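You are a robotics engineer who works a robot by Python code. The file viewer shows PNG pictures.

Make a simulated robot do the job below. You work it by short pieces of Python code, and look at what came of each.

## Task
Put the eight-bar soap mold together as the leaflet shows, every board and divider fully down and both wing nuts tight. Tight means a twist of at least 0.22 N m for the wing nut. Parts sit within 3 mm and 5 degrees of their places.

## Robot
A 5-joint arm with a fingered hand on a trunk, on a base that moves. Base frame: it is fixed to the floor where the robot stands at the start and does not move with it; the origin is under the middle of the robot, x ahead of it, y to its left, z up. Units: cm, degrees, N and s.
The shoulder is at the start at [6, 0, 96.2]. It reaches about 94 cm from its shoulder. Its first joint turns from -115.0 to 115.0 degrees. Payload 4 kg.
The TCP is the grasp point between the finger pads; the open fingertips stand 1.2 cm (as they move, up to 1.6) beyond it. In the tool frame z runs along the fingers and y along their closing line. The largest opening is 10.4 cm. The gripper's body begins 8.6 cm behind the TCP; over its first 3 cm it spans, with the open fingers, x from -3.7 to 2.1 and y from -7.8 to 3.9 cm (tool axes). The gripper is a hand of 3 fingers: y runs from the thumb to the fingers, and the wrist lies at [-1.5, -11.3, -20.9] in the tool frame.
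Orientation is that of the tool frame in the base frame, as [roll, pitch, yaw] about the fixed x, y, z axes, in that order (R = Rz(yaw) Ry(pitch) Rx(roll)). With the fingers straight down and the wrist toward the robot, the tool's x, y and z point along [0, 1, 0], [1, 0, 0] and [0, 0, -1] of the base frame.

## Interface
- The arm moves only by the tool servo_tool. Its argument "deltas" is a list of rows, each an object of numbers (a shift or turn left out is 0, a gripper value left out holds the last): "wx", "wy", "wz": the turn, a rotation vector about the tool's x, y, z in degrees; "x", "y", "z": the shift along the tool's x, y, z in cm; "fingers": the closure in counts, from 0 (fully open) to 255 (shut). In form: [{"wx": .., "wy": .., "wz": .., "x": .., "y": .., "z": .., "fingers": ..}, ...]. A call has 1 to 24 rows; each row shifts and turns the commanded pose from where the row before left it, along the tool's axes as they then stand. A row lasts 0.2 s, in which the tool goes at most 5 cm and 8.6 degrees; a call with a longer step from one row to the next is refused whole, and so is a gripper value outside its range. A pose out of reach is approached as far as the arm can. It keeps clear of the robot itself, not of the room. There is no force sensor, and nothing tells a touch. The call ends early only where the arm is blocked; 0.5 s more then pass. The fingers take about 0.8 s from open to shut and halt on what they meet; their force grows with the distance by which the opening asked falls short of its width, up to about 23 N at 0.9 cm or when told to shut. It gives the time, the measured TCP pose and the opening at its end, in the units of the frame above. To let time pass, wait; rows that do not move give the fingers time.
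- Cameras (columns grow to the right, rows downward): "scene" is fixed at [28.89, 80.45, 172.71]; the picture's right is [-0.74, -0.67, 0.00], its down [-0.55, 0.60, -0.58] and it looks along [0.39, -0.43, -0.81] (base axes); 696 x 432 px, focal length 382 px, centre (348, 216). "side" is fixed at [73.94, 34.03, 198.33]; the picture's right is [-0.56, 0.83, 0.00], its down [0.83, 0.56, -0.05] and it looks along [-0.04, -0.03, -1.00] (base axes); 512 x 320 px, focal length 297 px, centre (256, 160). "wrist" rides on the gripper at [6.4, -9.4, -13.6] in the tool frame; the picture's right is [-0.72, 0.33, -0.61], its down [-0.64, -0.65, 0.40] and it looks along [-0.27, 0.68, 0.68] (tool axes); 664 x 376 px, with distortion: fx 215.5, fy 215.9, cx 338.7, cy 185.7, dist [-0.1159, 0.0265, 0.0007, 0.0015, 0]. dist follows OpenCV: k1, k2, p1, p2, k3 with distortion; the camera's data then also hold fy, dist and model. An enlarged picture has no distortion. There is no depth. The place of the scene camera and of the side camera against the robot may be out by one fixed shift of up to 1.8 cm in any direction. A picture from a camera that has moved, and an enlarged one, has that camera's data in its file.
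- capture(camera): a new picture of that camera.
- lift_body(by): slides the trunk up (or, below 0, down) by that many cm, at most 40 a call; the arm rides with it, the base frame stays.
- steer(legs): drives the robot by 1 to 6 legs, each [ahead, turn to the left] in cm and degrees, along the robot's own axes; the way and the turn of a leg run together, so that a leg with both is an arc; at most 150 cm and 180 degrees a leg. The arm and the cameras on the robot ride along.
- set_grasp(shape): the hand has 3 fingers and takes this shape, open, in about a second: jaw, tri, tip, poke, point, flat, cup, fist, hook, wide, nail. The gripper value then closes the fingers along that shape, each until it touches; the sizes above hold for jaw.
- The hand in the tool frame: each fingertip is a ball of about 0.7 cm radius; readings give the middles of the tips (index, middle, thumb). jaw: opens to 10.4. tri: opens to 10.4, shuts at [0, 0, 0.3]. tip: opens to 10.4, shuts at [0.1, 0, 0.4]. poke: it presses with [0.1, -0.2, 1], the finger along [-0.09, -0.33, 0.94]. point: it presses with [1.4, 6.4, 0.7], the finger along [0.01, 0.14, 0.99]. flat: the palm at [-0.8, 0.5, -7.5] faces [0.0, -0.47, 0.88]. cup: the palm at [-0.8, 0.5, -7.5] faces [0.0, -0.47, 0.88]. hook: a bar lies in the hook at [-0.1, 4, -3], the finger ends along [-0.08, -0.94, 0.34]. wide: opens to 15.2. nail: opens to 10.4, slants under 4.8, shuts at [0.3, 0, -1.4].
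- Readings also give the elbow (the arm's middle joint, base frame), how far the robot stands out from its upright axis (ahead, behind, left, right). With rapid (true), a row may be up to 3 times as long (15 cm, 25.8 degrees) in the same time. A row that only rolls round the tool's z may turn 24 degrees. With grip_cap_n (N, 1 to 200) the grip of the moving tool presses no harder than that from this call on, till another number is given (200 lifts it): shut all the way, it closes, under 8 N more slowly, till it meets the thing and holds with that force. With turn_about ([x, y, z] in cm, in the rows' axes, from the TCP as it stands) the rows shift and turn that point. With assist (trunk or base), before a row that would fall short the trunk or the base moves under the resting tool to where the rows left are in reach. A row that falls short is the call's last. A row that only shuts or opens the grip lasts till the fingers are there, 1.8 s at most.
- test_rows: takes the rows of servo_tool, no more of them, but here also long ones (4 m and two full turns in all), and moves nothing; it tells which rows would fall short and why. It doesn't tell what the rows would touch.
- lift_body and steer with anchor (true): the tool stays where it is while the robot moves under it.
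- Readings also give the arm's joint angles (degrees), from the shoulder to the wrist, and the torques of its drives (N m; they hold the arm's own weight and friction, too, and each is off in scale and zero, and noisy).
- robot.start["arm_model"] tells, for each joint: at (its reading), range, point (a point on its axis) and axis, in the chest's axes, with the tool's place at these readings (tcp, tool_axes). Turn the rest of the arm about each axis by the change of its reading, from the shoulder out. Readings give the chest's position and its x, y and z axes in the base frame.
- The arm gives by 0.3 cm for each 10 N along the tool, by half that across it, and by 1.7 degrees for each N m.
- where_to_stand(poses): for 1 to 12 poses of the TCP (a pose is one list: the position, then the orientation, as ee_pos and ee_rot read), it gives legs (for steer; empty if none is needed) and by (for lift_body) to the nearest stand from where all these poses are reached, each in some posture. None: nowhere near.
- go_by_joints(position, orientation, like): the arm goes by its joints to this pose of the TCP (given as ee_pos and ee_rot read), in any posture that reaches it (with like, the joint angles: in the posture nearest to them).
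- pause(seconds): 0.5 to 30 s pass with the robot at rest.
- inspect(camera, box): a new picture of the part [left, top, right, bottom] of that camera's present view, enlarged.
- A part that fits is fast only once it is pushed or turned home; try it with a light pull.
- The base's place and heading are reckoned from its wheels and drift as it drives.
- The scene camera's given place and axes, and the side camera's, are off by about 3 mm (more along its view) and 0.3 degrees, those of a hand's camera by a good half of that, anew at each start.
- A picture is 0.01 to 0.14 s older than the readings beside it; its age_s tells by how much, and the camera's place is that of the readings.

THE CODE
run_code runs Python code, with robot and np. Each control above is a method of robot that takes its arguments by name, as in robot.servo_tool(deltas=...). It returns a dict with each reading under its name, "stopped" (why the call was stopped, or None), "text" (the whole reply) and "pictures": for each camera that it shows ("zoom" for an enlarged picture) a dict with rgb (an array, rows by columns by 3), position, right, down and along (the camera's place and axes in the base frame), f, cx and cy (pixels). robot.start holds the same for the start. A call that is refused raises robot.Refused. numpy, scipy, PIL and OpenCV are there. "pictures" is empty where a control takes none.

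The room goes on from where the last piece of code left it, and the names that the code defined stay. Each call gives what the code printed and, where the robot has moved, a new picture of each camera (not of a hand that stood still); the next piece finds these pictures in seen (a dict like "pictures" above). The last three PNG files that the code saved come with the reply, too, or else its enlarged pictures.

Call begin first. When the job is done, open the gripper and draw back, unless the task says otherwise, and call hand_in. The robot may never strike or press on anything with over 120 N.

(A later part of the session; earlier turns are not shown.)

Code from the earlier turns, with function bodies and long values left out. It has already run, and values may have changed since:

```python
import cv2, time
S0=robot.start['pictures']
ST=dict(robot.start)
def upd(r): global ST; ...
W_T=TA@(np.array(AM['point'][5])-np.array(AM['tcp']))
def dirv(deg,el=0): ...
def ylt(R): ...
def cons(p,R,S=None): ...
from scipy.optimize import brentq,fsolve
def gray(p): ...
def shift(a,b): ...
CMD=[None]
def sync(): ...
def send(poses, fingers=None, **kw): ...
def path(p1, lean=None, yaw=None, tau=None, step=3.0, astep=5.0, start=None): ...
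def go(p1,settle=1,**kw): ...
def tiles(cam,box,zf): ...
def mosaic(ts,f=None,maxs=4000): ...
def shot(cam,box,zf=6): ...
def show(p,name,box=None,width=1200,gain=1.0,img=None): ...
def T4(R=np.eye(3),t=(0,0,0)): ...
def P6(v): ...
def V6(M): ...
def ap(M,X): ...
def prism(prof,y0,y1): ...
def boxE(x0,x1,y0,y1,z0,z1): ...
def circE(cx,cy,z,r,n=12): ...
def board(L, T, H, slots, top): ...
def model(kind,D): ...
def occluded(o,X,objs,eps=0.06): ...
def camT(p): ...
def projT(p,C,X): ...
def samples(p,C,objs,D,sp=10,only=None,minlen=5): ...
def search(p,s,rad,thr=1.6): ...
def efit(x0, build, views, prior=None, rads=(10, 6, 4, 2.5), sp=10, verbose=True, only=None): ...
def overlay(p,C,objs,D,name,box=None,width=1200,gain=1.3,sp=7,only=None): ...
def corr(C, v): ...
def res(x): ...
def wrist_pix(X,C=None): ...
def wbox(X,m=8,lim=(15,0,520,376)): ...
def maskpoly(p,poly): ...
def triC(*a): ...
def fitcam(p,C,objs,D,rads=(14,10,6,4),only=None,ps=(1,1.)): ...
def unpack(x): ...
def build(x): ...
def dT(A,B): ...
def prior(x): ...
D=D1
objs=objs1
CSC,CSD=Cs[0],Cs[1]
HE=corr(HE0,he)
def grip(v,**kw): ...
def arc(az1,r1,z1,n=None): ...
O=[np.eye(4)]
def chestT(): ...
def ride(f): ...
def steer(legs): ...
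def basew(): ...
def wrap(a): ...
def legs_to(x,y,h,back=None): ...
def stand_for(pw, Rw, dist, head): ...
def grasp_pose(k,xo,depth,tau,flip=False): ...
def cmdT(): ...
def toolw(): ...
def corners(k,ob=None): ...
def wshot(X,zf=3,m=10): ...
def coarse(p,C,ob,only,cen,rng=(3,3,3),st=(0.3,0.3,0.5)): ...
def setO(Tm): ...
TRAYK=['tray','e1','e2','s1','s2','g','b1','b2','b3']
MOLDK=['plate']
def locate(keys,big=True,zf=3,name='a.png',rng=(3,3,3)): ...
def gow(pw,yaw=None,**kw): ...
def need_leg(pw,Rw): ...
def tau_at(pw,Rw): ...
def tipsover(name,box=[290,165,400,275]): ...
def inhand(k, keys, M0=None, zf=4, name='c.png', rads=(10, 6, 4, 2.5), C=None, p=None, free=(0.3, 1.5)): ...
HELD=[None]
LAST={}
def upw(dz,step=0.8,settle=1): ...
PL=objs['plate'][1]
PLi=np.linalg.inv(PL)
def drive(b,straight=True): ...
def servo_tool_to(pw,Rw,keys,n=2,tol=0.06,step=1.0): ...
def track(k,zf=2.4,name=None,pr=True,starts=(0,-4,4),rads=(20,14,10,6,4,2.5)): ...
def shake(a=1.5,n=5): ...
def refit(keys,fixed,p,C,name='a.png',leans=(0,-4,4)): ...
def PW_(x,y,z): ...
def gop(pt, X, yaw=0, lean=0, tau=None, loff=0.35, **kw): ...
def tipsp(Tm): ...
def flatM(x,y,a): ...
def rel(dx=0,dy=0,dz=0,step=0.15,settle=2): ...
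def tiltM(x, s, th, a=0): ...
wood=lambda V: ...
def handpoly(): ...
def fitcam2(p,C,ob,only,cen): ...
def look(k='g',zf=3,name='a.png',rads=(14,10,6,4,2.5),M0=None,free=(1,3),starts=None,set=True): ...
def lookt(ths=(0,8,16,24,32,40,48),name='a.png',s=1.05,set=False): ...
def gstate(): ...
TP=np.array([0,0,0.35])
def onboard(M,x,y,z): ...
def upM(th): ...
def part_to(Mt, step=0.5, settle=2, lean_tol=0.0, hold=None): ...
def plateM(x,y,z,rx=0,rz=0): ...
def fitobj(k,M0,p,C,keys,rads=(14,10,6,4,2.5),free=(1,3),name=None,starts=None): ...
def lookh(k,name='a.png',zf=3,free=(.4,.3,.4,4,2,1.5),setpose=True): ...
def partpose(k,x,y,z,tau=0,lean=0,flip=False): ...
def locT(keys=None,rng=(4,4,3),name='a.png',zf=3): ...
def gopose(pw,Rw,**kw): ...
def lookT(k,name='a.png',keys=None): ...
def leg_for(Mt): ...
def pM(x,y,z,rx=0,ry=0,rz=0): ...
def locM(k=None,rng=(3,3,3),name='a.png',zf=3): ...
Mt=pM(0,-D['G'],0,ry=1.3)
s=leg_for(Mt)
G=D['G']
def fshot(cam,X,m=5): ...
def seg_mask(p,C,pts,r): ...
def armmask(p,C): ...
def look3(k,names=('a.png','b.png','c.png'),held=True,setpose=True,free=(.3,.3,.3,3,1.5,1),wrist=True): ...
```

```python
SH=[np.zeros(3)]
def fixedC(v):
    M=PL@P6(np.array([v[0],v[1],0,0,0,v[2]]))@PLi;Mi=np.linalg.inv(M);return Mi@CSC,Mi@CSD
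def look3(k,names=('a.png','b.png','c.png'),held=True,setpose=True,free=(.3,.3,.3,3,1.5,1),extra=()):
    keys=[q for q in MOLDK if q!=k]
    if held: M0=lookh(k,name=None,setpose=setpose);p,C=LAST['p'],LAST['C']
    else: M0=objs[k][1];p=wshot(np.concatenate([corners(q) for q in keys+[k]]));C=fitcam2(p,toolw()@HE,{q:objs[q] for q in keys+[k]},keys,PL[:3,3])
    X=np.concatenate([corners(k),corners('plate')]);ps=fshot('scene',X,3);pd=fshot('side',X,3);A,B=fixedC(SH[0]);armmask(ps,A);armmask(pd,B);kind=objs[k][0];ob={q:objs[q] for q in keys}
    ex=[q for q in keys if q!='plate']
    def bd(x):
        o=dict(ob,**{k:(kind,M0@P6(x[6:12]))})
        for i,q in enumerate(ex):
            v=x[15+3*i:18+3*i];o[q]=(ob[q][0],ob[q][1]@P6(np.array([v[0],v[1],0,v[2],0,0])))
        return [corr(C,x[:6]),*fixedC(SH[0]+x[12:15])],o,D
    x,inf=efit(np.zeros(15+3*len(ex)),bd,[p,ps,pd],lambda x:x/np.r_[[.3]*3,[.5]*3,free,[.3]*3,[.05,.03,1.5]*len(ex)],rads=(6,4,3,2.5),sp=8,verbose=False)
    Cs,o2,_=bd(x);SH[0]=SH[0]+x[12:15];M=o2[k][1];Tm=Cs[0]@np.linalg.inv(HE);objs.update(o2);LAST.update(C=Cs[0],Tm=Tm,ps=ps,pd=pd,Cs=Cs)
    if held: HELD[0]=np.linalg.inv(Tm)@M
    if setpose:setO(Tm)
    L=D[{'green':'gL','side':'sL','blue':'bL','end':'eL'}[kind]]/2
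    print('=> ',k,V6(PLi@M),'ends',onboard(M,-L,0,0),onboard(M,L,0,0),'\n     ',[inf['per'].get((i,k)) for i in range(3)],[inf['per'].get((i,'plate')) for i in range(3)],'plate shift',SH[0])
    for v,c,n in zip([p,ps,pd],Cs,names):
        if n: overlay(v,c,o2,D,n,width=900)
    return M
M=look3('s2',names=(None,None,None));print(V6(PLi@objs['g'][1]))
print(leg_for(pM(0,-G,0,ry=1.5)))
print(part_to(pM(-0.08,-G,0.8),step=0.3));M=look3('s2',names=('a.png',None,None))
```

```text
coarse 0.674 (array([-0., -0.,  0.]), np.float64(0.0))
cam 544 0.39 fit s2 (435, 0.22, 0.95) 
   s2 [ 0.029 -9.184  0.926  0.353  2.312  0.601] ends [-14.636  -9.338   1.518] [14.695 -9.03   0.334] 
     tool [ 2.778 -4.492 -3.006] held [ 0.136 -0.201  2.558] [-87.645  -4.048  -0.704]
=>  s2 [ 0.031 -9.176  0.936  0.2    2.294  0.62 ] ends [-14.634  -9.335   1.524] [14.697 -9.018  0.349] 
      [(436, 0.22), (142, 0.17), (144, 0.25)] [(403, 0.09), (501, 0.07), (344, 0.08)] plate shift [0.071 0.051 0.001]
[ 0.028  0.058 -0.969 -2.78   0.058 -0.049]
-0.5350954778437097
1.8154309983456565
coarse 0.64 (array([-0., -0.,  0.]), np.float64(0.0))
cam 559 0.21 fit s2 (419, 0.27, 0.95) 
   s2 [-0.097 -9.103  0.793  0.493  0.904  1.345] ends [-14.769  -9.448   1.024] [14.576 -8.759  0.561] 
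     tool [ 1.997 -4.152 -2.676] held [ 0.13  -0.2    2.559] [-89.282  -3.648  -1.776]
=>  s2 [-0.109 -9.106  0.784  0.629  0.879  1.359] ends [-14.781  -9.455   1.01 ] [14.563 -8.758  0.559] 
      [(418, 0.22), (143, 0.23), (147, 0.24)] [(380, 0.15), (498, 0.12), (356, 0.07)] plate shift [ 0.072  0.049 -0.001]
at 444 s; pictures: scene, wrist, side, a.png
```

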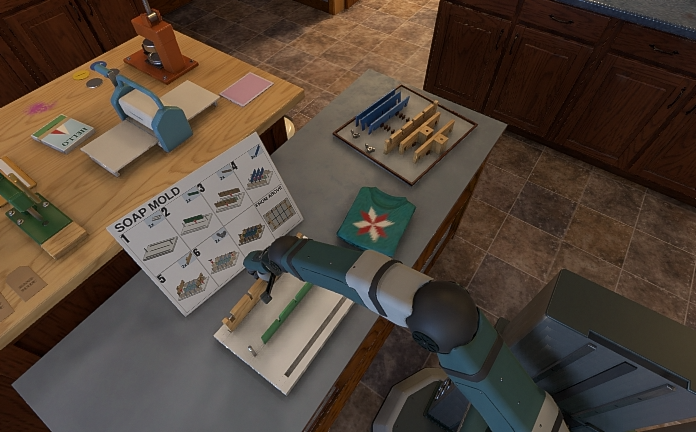

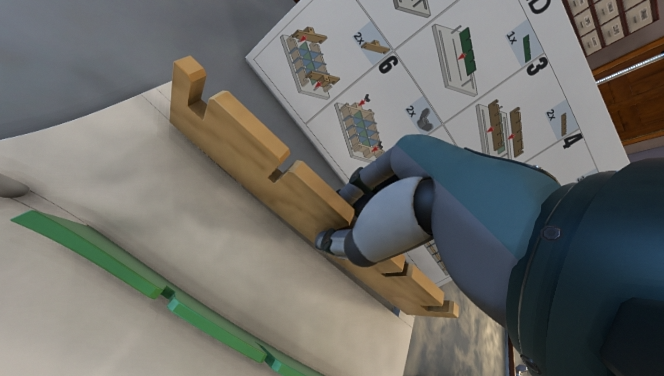

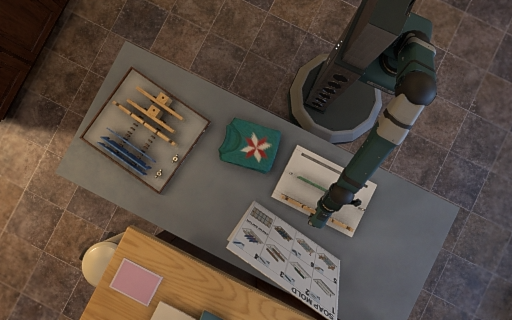

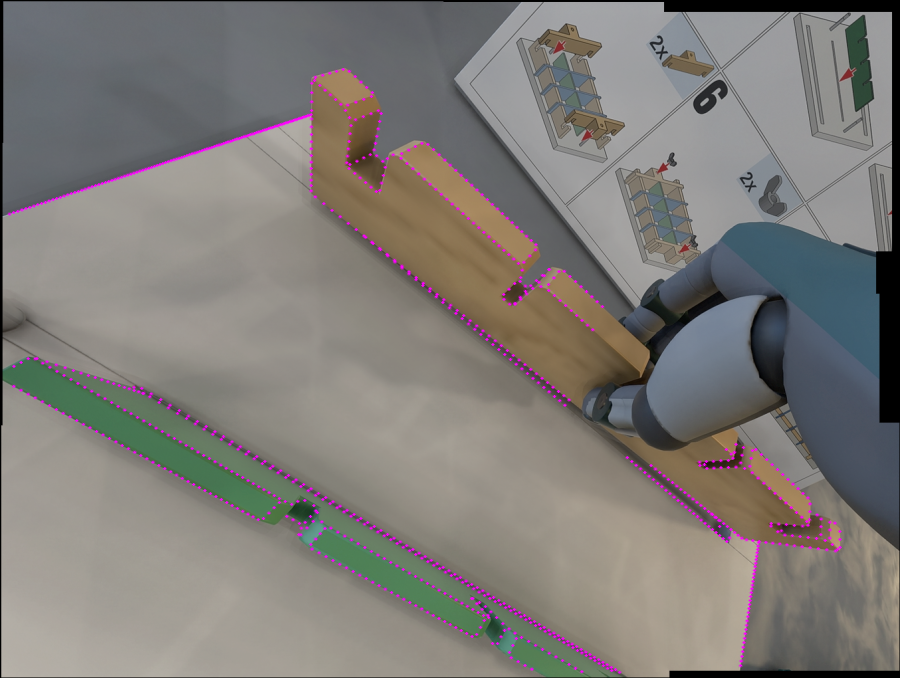

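```python
def relyaw(dx,dy,dz,dyaw=0,dlean=0,step=0.2,settle=2):
    p,R=CMD[0];d=np.linalg.inv(O[0])[:3,:3]@PL[:3,:3]@np.array([dx,dy,dz],float);y,l,t=ylt(R)
    return go(p+d,yaw=y+dyaw,lean=l+dlean,step=step,settle=settle)
def corner_in(k,Yt,n=12,L=D['sL']/2,fresh=True):
    for i in range(n):
        M=lookh(k,name=None) if (fresh or i) else objs[k][1];v=V6(PLi@M);c=onboard(M,L,0,0)
        if c[2]<-0.12: print('corner is in');return True
        if v[4]<0.7: print('too little pitch');return False
        ey=Yt-c[1];ex=L-0.1-c[0];dyaw=-v[5] if abs(v[5])>0.5 else 0;ey-=np.radians(dyaw)*L;dz=0.16-c[2]+np.radians(dyaw)*0.75*L*(dyaw>0)
        if c[2]<0.05: relyaw(0,0,0.25);continue
        if abs(ey)<0.035 and dyaw==0 and c[2]<0.32 and -0.12<ex<0.2: relyaw(0,ey*0.5,-c[2]-0.25)
        else: relyaw(ex if abs(ex)>0.07 else 0,ey,dz if abs(dz)>0.06 else 0,dyaw,v[3]*(abs(v[3])>1.5))
    return False
rel(dz=0.8,step=0.5,settle=0);s=leg_for(pM(0,-G,0,ry=1.8));print(s);steer([[s,0]])
print(part_to(pM(-0.1,-G,1.3),step=0.8));M=lookh('s2',name=None)
print(part_to(pM(-0.1,-G,0.8),step=0.4))
corner_in('s2',-G,n=8);M=look3('s2',names=('a.png',None,None))
```

```text
3.5471093265005473
1.8216454393090382
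coarse 0.606 (array([-0.2, -0.4,  0. ]), np.float64(0.0))
cam 567 0.19 fit s2 (421, 0.26, 0.94) 
   s2 [ 0.166 -9.342  1.501  0.05   1.693  0.085] ends [-14.506  -9.364   1.935] [14.837 -9.32   1.067] 
     tool [ 0.583 -3.603 -3.635] held [ 0.132 -0.199  2.562] [-89.396  -3.536  -1.939]
1.7366442175123693
coarse 0.638 (array([0.2, 0.2, 0. ]), np.float64(0.0))
cam 548 0.3 fit s2 (420, 0.24, 0.96) 
   s2 [-0.175 -8.881  0.765  0.424  2.396 -0.712] ends [-14.84   -8.699   1.378] [14.489 -9.063  0.151] 
     tool [ 0.493 -3.752 -3.747] held [ 0.092 -0.193  2.575] [-88.64   -3.275  -1.356]
coarse 0.653 (array([-0., -0.,  0.]), np.float64(0.0))
cam 550 0.28 fit s2 (421, 0.23, 0.94) 
   s2 [-0.076 -9.11   0.931  0.227  2.803  0.06 ] ends [-14.736  -9.126   1.649] [14.585 -9.095  0.213] 
     tool [ 1.273 -3.486 -4.211] held [ 0.091 -0.192  2.58 ] [-88.619  -3.195  -1.408]
coarse 0.592 (array([-0. ,  0.2,  0. ]), np.float64(0.0))
cam 556 0.33 fit s2 (402, 0.27, 0.95) 
   s2 [-0.146 -9.127  0.411  0.267  2.84   0.032] ends [-14.806  -9.135   1.138] [14.514 -9.119 -0.316] 
     tool [ 1.236 -3.518 -4.221] held [ 0.09  -0.194  2.577] [-88.623  -3.187  -1.383]
corner is in
coarse 0.698 (array([-0., -0.,  0.]), np.float64(0.0))
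cam 551 0.32 fit s2 (402, 0.27, 0.94) 
   s2 [-0.148 -9.129  0.408  0.269  2.848  0.029] ends [-14.808  -9.137   1.138] [14.512 -9.122 -0.321] 
     tool [ 1.237 -3.517 -4.215] held [ 0.091 -0.192  2.577] [-88.619  -3.183  -1.37 ]
=>  s2 [-0.151 -9.13   0.411  0.231  2.839  0.029] ends [-14.812  -9.138   1.138] [14.509 -9.123 -0.316] 
      [(402, 0.26), (124, 0.23), (136, 0.18)] [(378, 0.14), (465, 0.1), (358, 0.1)] plate shift [0.073 0.05  0.008]
at 451 s; pictures: scene, wrist, side, a.png
```

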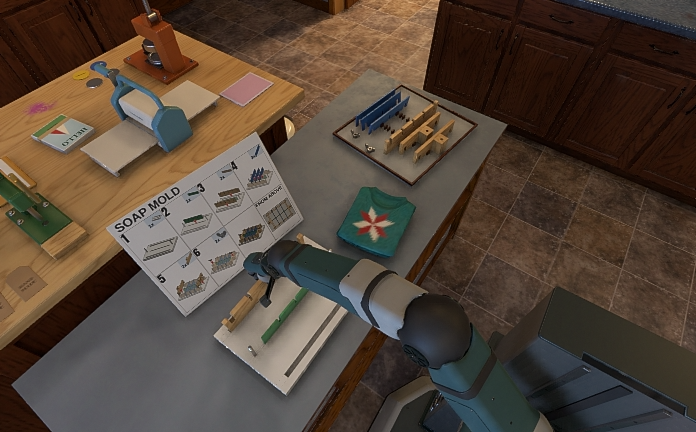

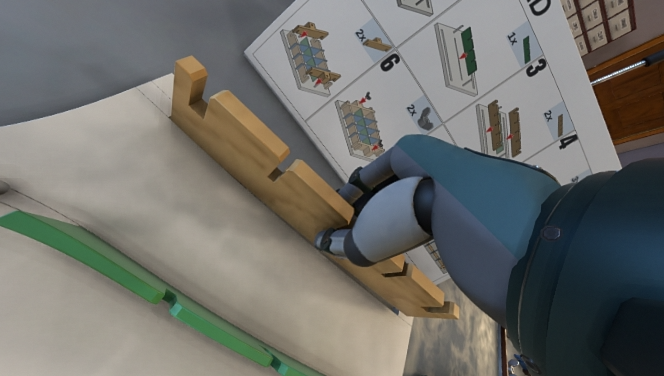

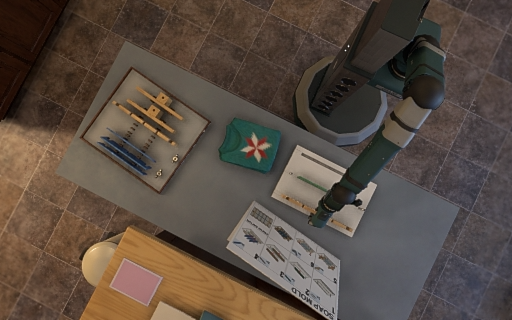

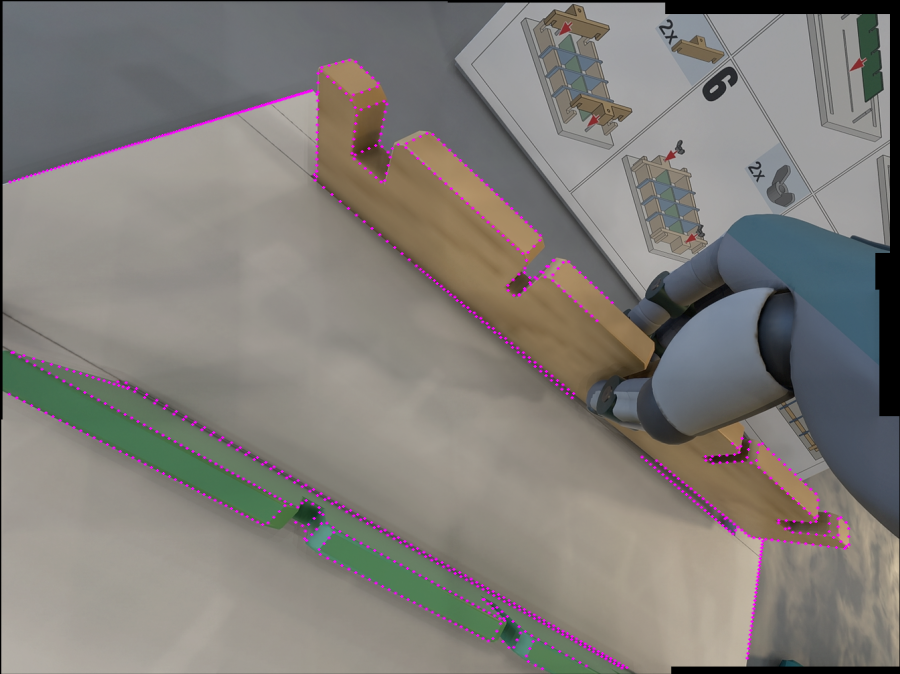

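```python
rel(dx=0.12,dz=-0.55,step=0.2);M=lookh('s2',name=None);v=V6(PLi@M)
rel(dx=-v[0]-0.02,dy=-G-v[1],dz=-0.3,step=0.15);M=lookh('s2')
```

```text
coarse 0.676 (array([-0., -0.,  0.]), np.float64(0.0))
cam 547 0.24 fit s2 (371, 0.26, 0.94) 
   s2 [-0.045 -9.146 -0.047  0.21   2.776  0.055] ends [-14.706  -9.16    0.664] [14.615 -9.132 -0.758] 
     tool [ 1.251 -3.422 -4.167] held [ 0.091 -0.191  2.579] [-88.639  -3.15   -1.391]
coarse 0.645 (array([-0., -0.,  0.]), np.float64(0.0))
cam 559 0.23 fit s2 (363, 0.26, 0.95) 
   s2 [-0.005 -9.138 -0.317  0.744  2.446 -0.023] ends [-14.67   -9.132   0.31 ] [14.66  -9.143 -0.943] 
     tool [ 1.254 -3.442 -4.159] held [ 0.09  -0.194  2.58 ] [-88.578  -2.641  -1.727]
at 453 s; pictures: scene, wrist, side, a.png
```

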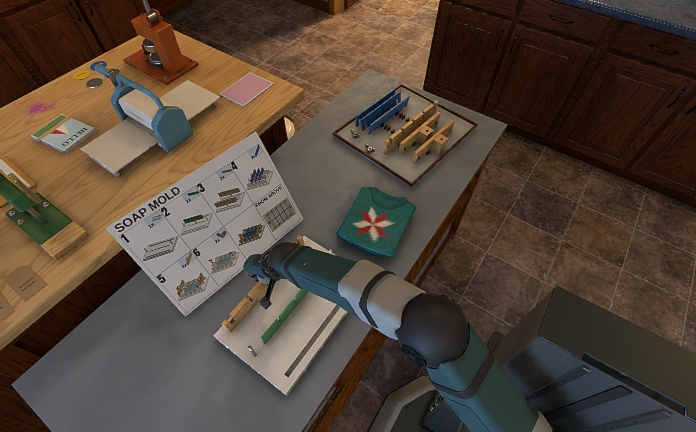

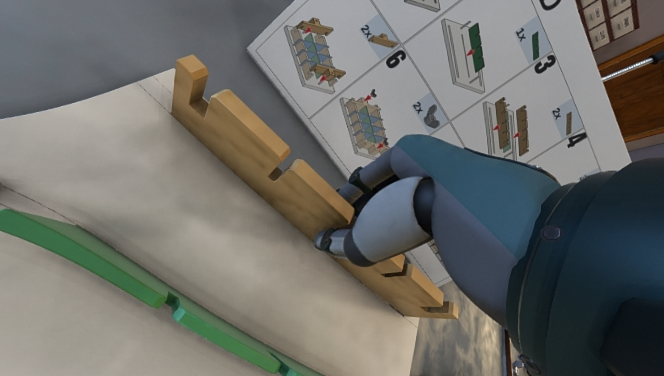

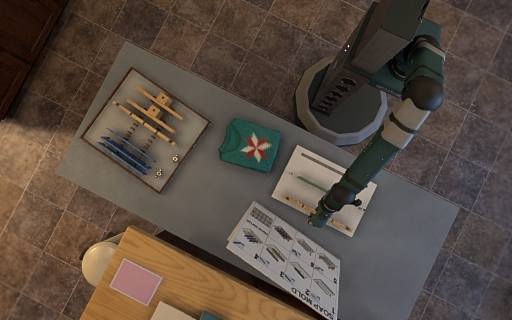

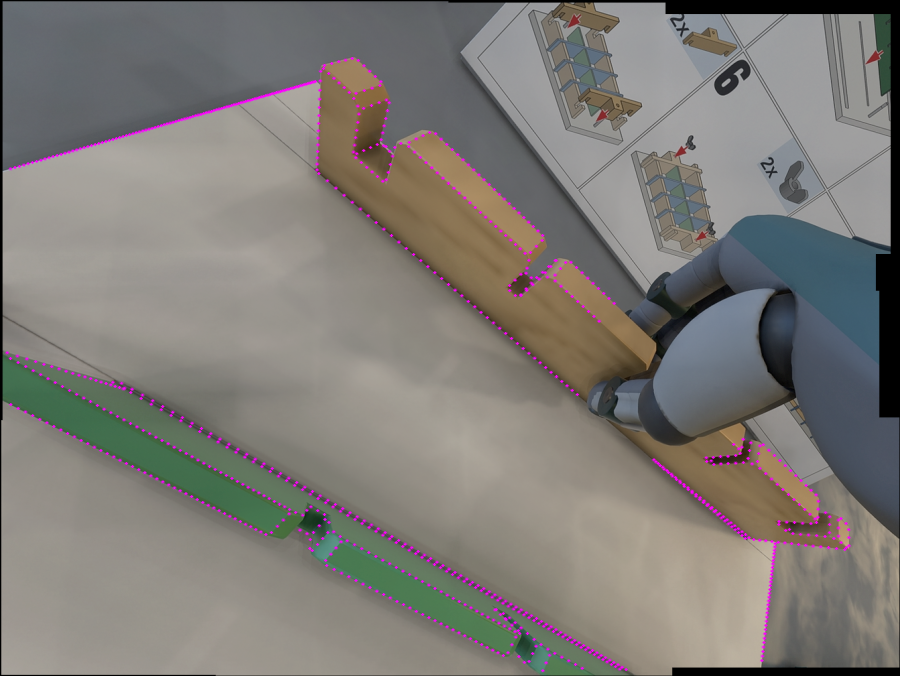

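```python
rel(dz=-0.35,step=0.15);M=lookh('s2',name=None)
if onboard(M,-14.6,0,0)[2]<-0.15:
    rel(dx=-0.05,dz=-0.35,step=0.15);M=lookh('s2',name=None)
    grip(195);rel(dz=2,step=0.5,settle=0);rel(dz=6,step=1.5);MOLDK.append('s2')
    gop(TP,(-4,6,13),lean=0,step=2,settle=2)
    M=look('s2',starts=[pM(0,-G,-0.95,rx) for rx in (0,-3,3)],free=(.3,.1,.3,3,1,.3))
```

```text
coarse 0.603 (array([-0., -0.,  0.]), np.float64(0.5))
cam 554 0.23 fit s2 (332, 0.29, 0.95) 
   s2 [ 0.011 -9.129 -0.651  2.801  1.023 -0.006] ends [-14.665  -9.127  -0.389] [14.687 -9.13  -0.913] 
     tool [ 1.226 -3.426 -4.126] held [ 0.112 -0.201  2.575] [-88.709  -0.603  -3.164]
coarse 0.66 (array([-0., -0.,  0.]), np.float64(0.0))
cam 557 0.21 fit s2 (332, 0.27, 0.95) 
   s2 [ 0.024 -9.108 -0.909  2.942  0.008 -0.064] ends [-14.654  -9.092  -0.907] [14.702 -9.125 -0.911] 
     tool [ 1.191 -3.434 -4.106] held [ 0.124 -0.199  2.559] [-88.747  -0.493  -4.162]
195 w 2.27 [[0.54, 1.97, 0.41], [-1.03, 1.93, 0.38], [0.07, -2.01, 0.33]]
cam 697 0.16 fit s2 (160, 0.15, 0.97) s2 [ 0.043 -9.114 -0.933 -0.288  0.017 -0.028] tool [ 0.108  0.149 -7.968] tips [[-3.45, 3.88, 12.78], [-5.0, 3.92, 13.02], [-3.91, 7.86, 12.91]]
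at 462 s; pictures: scene, wrist, side, a.png
```

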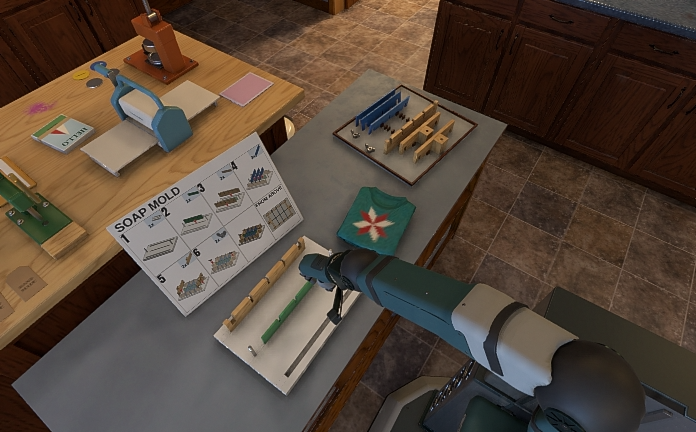

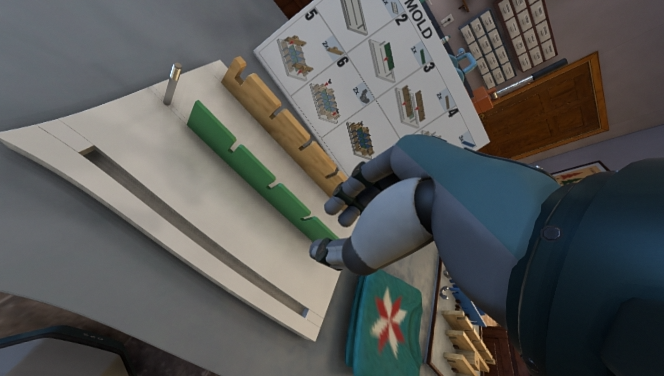

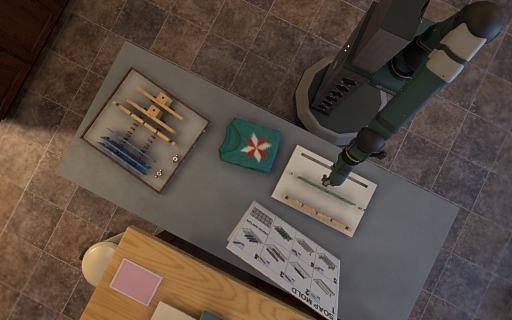

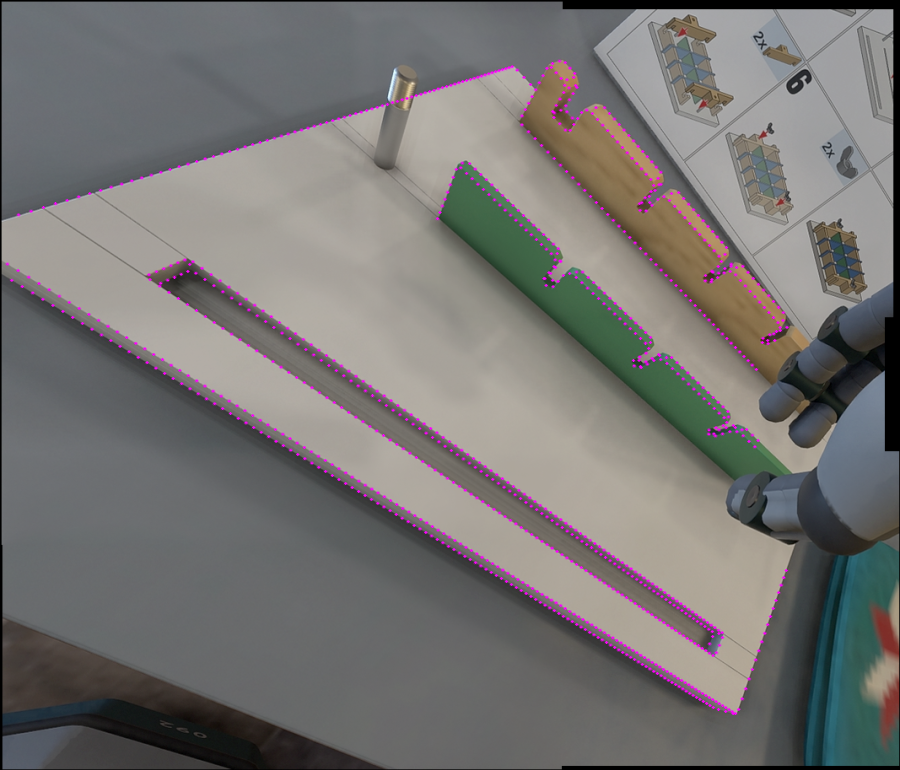

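```python
D['qd']=0.94
rel(dz=5,step=2)
pg,Rg=partpose('s1',0.15,-0.15,2.6,lean=-8);b=stand_for(pg,Rg,55,99);drive(b)
gow([72,-16,97],tau=0,lean=0.3,settle=2)
p,C=locT(name=None);refit(['s1'],[k for k in TRAYK if k!='s1'],p,C,name='a.png',leans=(0,))
pg,Rg=partpose('s1',0.15,-0.15,2.6,lean=-8)
steer([[need_leg(pg,Rg),0]]);grip(211)
gopose(pg+[0,0,10],Rg);gopose(pg+[0,0,5.0],Rg,step=1.5,settle=2);locT(rng=(1,1,1),name=None)
gopose(pg+[0,0,4.5],Rg,step=0.5,settle=2);locT(rng=None,name=None);print(pg,ylt(Rg))
gopose(pg+[0,0,2],Rg,step=0.6,settle=2);locT(rng=None,name=None);tipsover('b.png')
```

```text
base [ 21.061 -19.045 100.002] wanted [ 20.908 -18.771  99.   ]
coarse 0.618 (array([-0.1, -0.7,  0. ]), np.float64(0.0))
cam 1094 0.13 tool [ 72.142 -15.261  96.908] [-5.11  -0.037 -0.275] was [ 72. -16.  97.] [-4.814  0.3   -0.   ] base [ 21.065 -17.943  99.7  ]
s1 (array([-0.002, -0.009, -0.   , -0.117,  0.002, -0.005]), 208, 0.13) [ 83.092 -12.418  76.839  -0.051   0.017  89.183]
211 w 1.73 [[0.57, 1.43, 0.29], [-1.06, 1.56, 0.31], [0.08, -1.2, 0.14]]
coarse 0.516 (array([0.2, 0.2, 0. ]), np.float64(0.5))
coarse 0.513 (array([-0., -0.,  0.]), np.float64(0.0))
cam 1597 0.25 tool [ 83.232 -12.339  84.477] [-0.983 -8.108 -0.011] was [ 83.29  -12.27   84.785] [-0.819 -7.649  0.042] base [ 21.146 -18.771  99.53 ]
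coarse 0.635 (array([-0., -0.,  0.]), np.float64(0.0))
cam 1591 0.25 tool [ 83.333 -12.274  84.365] [-0.584 -8.098 -0.198] was [ 83.29  -12.27   84.285] [-0.819 -7.649 -0.011] base [ 21.217 -19.03   99.765]
[ 83.29  -12.27   79.785] [-0.819 -7.949 -0.017]
coarse 0.585 (array([ 0.2, -0. ,  0. ]), np.float64(0.5))
cam 1676 0.24 tool [ 83.159 -12.337  81.834] [-0.999 -8.073 -0.002] was [ 83.29  -12.27   81.785] [-0.819 -7.649  0.126] base [ 21.055 -18.901  99.585]
[[0.66, 1.55, 0.41], [-1.1, 1.57, 0.38], [-0.03, -1.79, 0.31]]
at 475 s; pictures: scene, wrist, side, a.png, b.png
```

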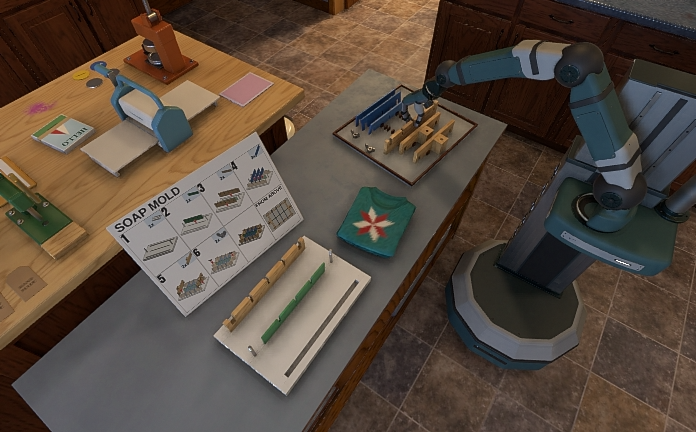

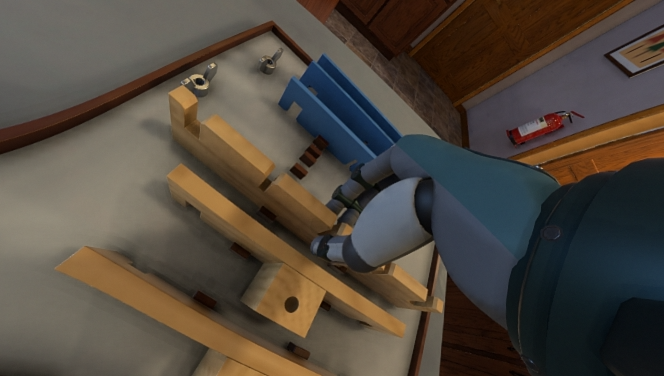

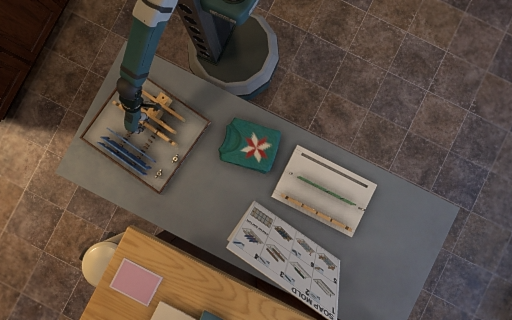

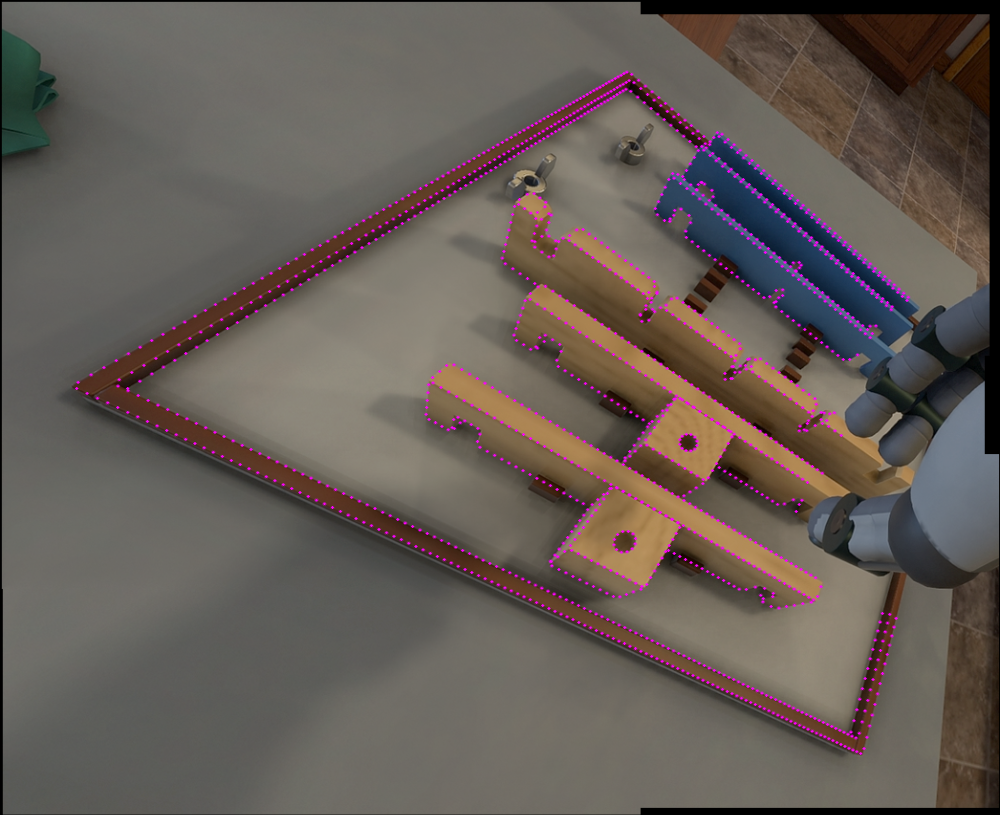

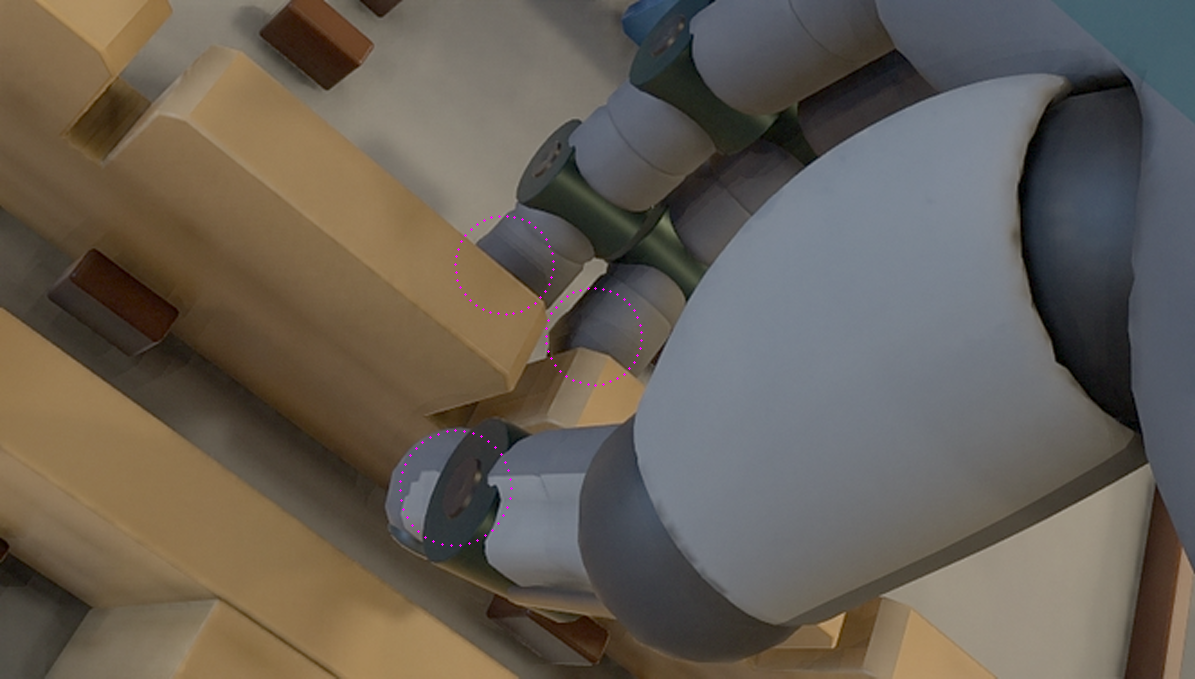

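```python
gopose(pg,Rg,step=0.5,settle=2);locT(rng=None,name=None);HELD[0]=np.linalg.inv(LAST['Tm'])@objs['s1'][1]
grip(255,grip_cap_n=12);upw(0.5,0.3);track('s1')
upd(robot.pause(seconds=2));track('s1',name='b.png')
h=ap(np.linalg.inv(HELD[0]),TP[None])[0]
if abs(h[2]-2.6)<0.3:
    upw(1.5,0.5,0);upw(9.5,1.5,1);TRAYK.remove('s1');track('s1')
    gow([69,-13,91.7],tau=0,step=2,settle=1);track('s1',name='b.png')
```

```text
coarse 0.628 (array([-0., -0.,  0.]), np.float64(0.5))
cam 1758 0.24 tool [ 83.303 -12.247  79.796] [-0.965 -8.098  0.039] was [ 83.29  -12.27   79.785] [-0.819 -7.649  0.059] base [ 21.062 -18.722  99.439]
255 w 0.96 [[0.52, 1.24, 0.39], [-1.07, 1.15, 0.31], [0.04, -1.05, 0.31]]
t 479.0 tip point in part [ 0.179 -0.061  2.604] ylt [-89.76   -3.887  -1.064] {(0, 's1'): (474, 0.22)} [[0.52, 1.24, 0.39], [-1.07, 1.15, 0.31], [0.04, -1.05, 0.31]]
t 481.0 tip point in part [ 0.179 -0.062  2.604] ylt [-89.654  -3.781  -0.981] {(0, 's1'): (475, 0.23)} [[0.52, 1.24, 0.39], [-1.07, 1.15, 0.31], [0.04, -1.05, 0.31]]
t 484.0 tip point in part [ 0.176 -0.09   2.61 ] ylt [-88.509  -4.195  -0.236] {(0, 's1'): (495, 0.18)} [[0.57, 1.2, 0.33], [-1.09, 1.16, 0.24], [-0.05, -1.13, 0.3]]
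t 486.0 tip point in part [ 0.176 -0.094  2.61 ] ylt [-88.475  -3.527  -0.178] {(0, 's1'): (497, 0.22)} [[0.57, 1.2, 0.33], [-1.09, 1.16, 0.24], [-0.05, -1.13, 0.3]]
at 486 s; pictures: scene, wrist, side, b.png
```

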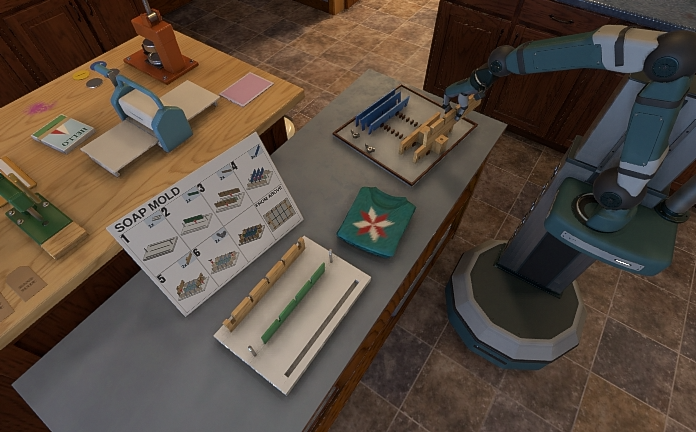

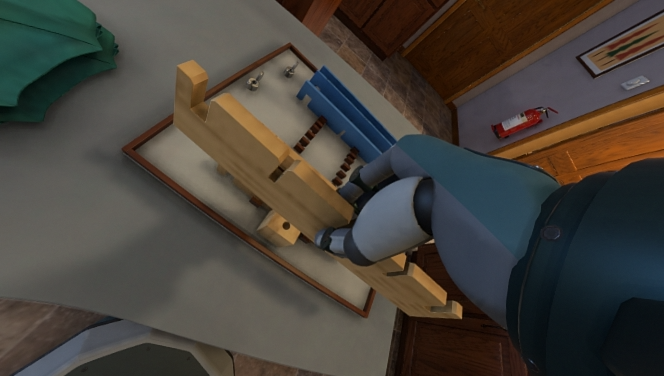

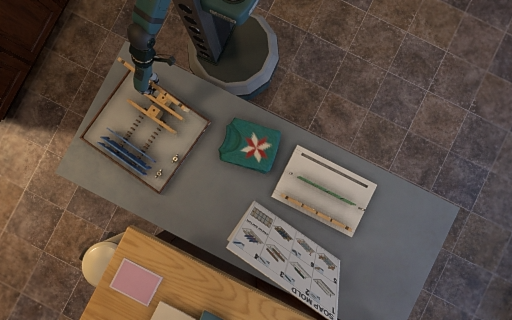

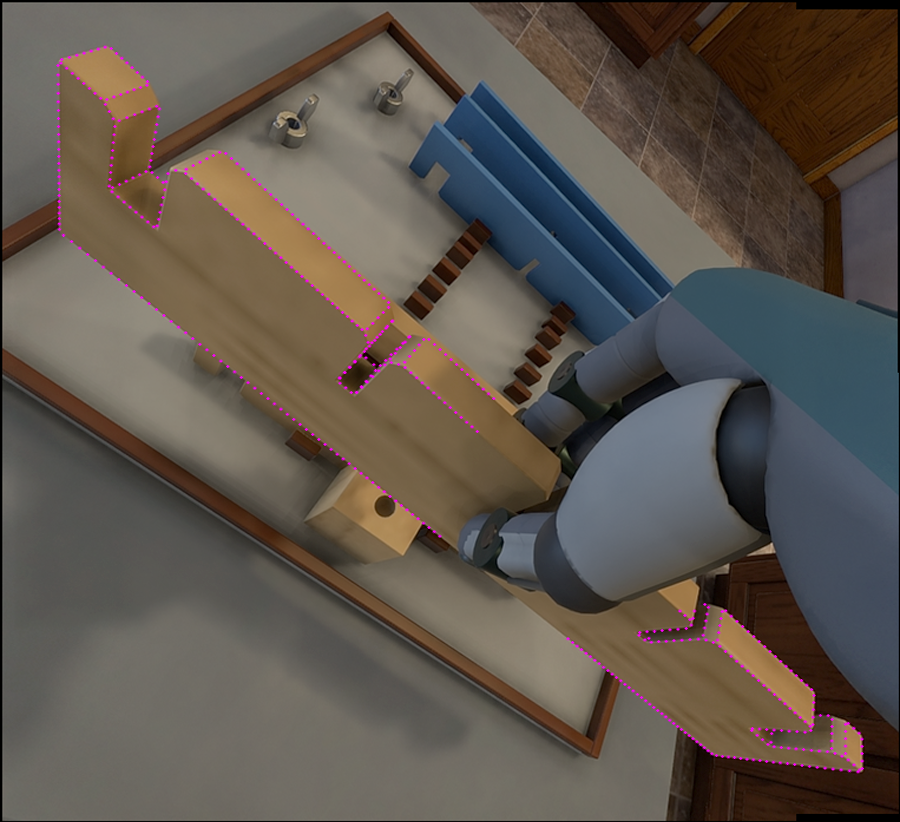

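```python
steer([[33,0]]);track('s1');Mt=pM(0,G,0,ry=1.8);s=leg_for(Mt);print(s);steer([[s,0]]);track('s1');locM('s1',name=None);s=leg_for(Mt);print(s)
if abs(s)>0.5: steer([[s,0]])
print(part_to(pM(0,G,9),step=1.5,settle=0));print(part_to(pM(0,G,3),step=1.2));M=lookh('s1',name=None)
print(part_to(pM(-0.1,G,0.95),step=0.6));M=look3('s1',names=('a.png',None,None))
```

```text
t 488.4 tip point in part [ 0.177 -0.093  2.613] ylt [-88.526  -3.472  -0.195] {(0, 's1'): (501, 0.21)} [[0.57, 1.2, 0.33], [-1.09, 1.16, 0.24], [-0.05, -1.13, 0.3]]
34.69456792554272
t 490.8 tip point in part [ 0.196 -0.126  2.643] ylt [-88.327  -3.617   1.176] {(0, 's1'): (502, 0.24)} [[0.5, 1.12, 0.42], [-1.02, 1.1, 0.25], [-0.05, -1.13, 0.3]]
coarse 0.653 (array([-0.6,  1.2,  0. ]), np.float64(0.0))
cam 611 0.1 tool [56.949 55.025 91.84 ] [-0.419 -7.845 -0.35 ] was [56.414 56.277 91.67 ] [-0.364 -7.649 -0.   ] base [  9.209  47.984 101.029]
-1.7075851981162684
1.6557754042041657
1.6825738481397772
coarse 0.576 (array([ 0.2, -0. ,  0. ]), np.float64(0.0))
cam 625 0.17 fit s1 (425, 0.19, 0.96) 
   s1 [ 0.259  9.236  2.888 -0.305  0.572  1.645] ends [-14.412   8.815   3.035] [14.93   9.657  2.742] 
     tool [ 1.305 -3.733 -0.714] held [ 0.2   -0.174  2.634] [-90.302  -4.041  -0.142]
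-0.3204582439673118
coarse 0.574 (array([-0.2, -0. ,  0. ]), np.float64(-1.0))
cam 596 0.19 fit s1 (420, 0.25, 0.97) 
   s1 [-0.139  9.015  1.016 -0.106  0.034  0.309] ends [-14.817   8.936   1.024] [14.539  9.095  1.007] 
     tool [ 0.071 -3.922 -0.221] held [ 0.2   -0.174  2.644] [-90.235  -4.027  -0.187]
=>  s1 [-0.153  9.02   1.027 -0.007  0.008  0.32 ] ends [-14.831   8.938   1.03 ] [14.525  9.102  1.025] 
      [(419, 0.25), (156, 0.12), (165, 0.29)] [(498, 0.08), (430, 0.07), (381, 0.11)] plate shift [0.087 0.061 0.003]
at 497 s; pictures: scene, wrist, side, a.png
```

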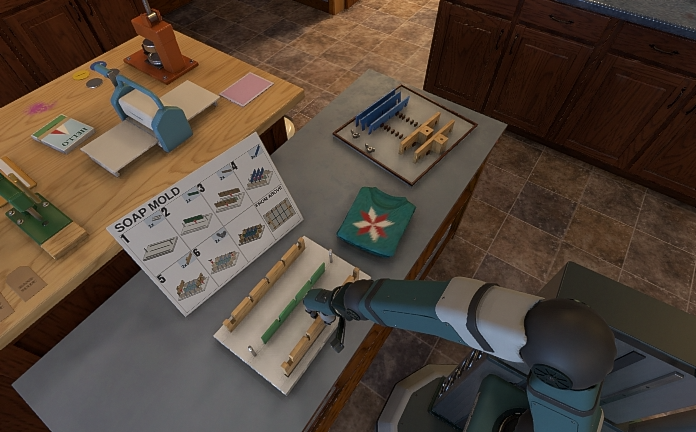

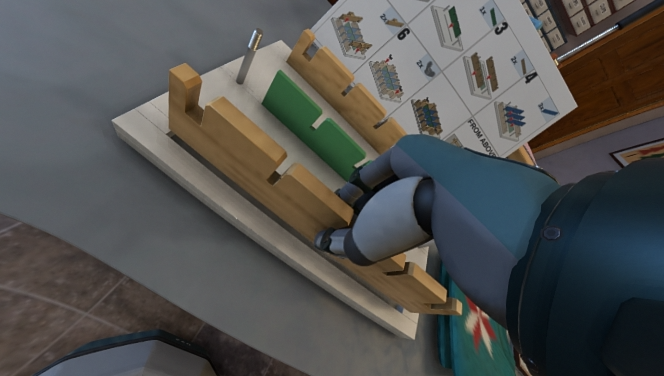

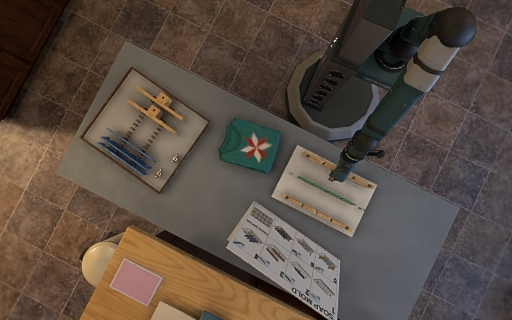

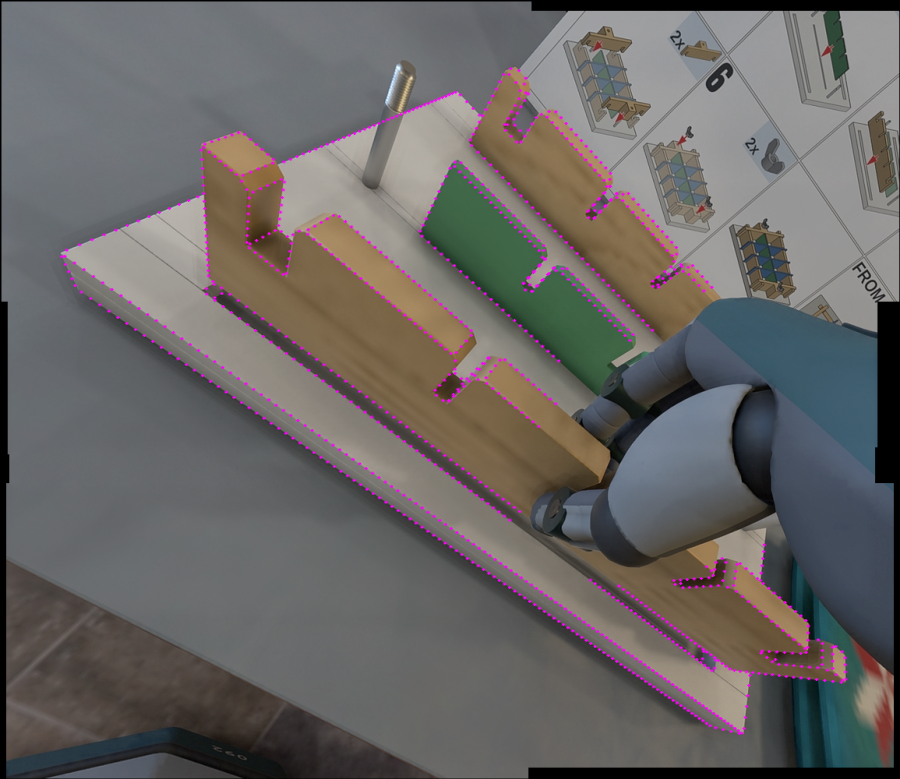

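```python
rel(dz=0.6,step=0.6,settle=0);s=leg_for(pM(0,G,0,ry=1.6));print(s);steer([[s,0]])
print(part_to(pM(-0.1,G,1.3),step=0.8));M=lookh('s1',name=None)
print(part_to(pM(-0.1,G,0.9),step=0.4))
ok=corner_in('s1',G,n=8);overlay(LAST['p'],LAST['C'],{k:objs[k] for k in MOLDK+['s1']},D,'a.png',width=900)
```

```text
3.2869120228647284
1.764669190291485
cam 608 0.15 fit s1 (419, 0.2, 0.96) 
   s1 [-0.059  9.111  1.154 -0.036  2.119  0.053] ends [-14.727   9.097   1.697] [14.609  9.124  0.611] 
     tool [-0.303 -3.972 -2.287] held [ 0.197 -0.174  2.644] [-90.209  -4.018  -0.162]
1.8118485702718656
cam 604 0.16 fit s1 (417, 0.22, 0.96) 
   s1 [-0.087  9.159  0.88   1.088  0.634 -1.286] ends [-14.761   9.488   1.042] [14.586  8.829  0.717] 
     tool [-0.365 -3.967 -2.352] held [ 0.14  -0.149  2.653] [-89.036  -2.869  -1.735]
too little pitch
at 501 s; pictures: scene, wrist, side, a.png
```

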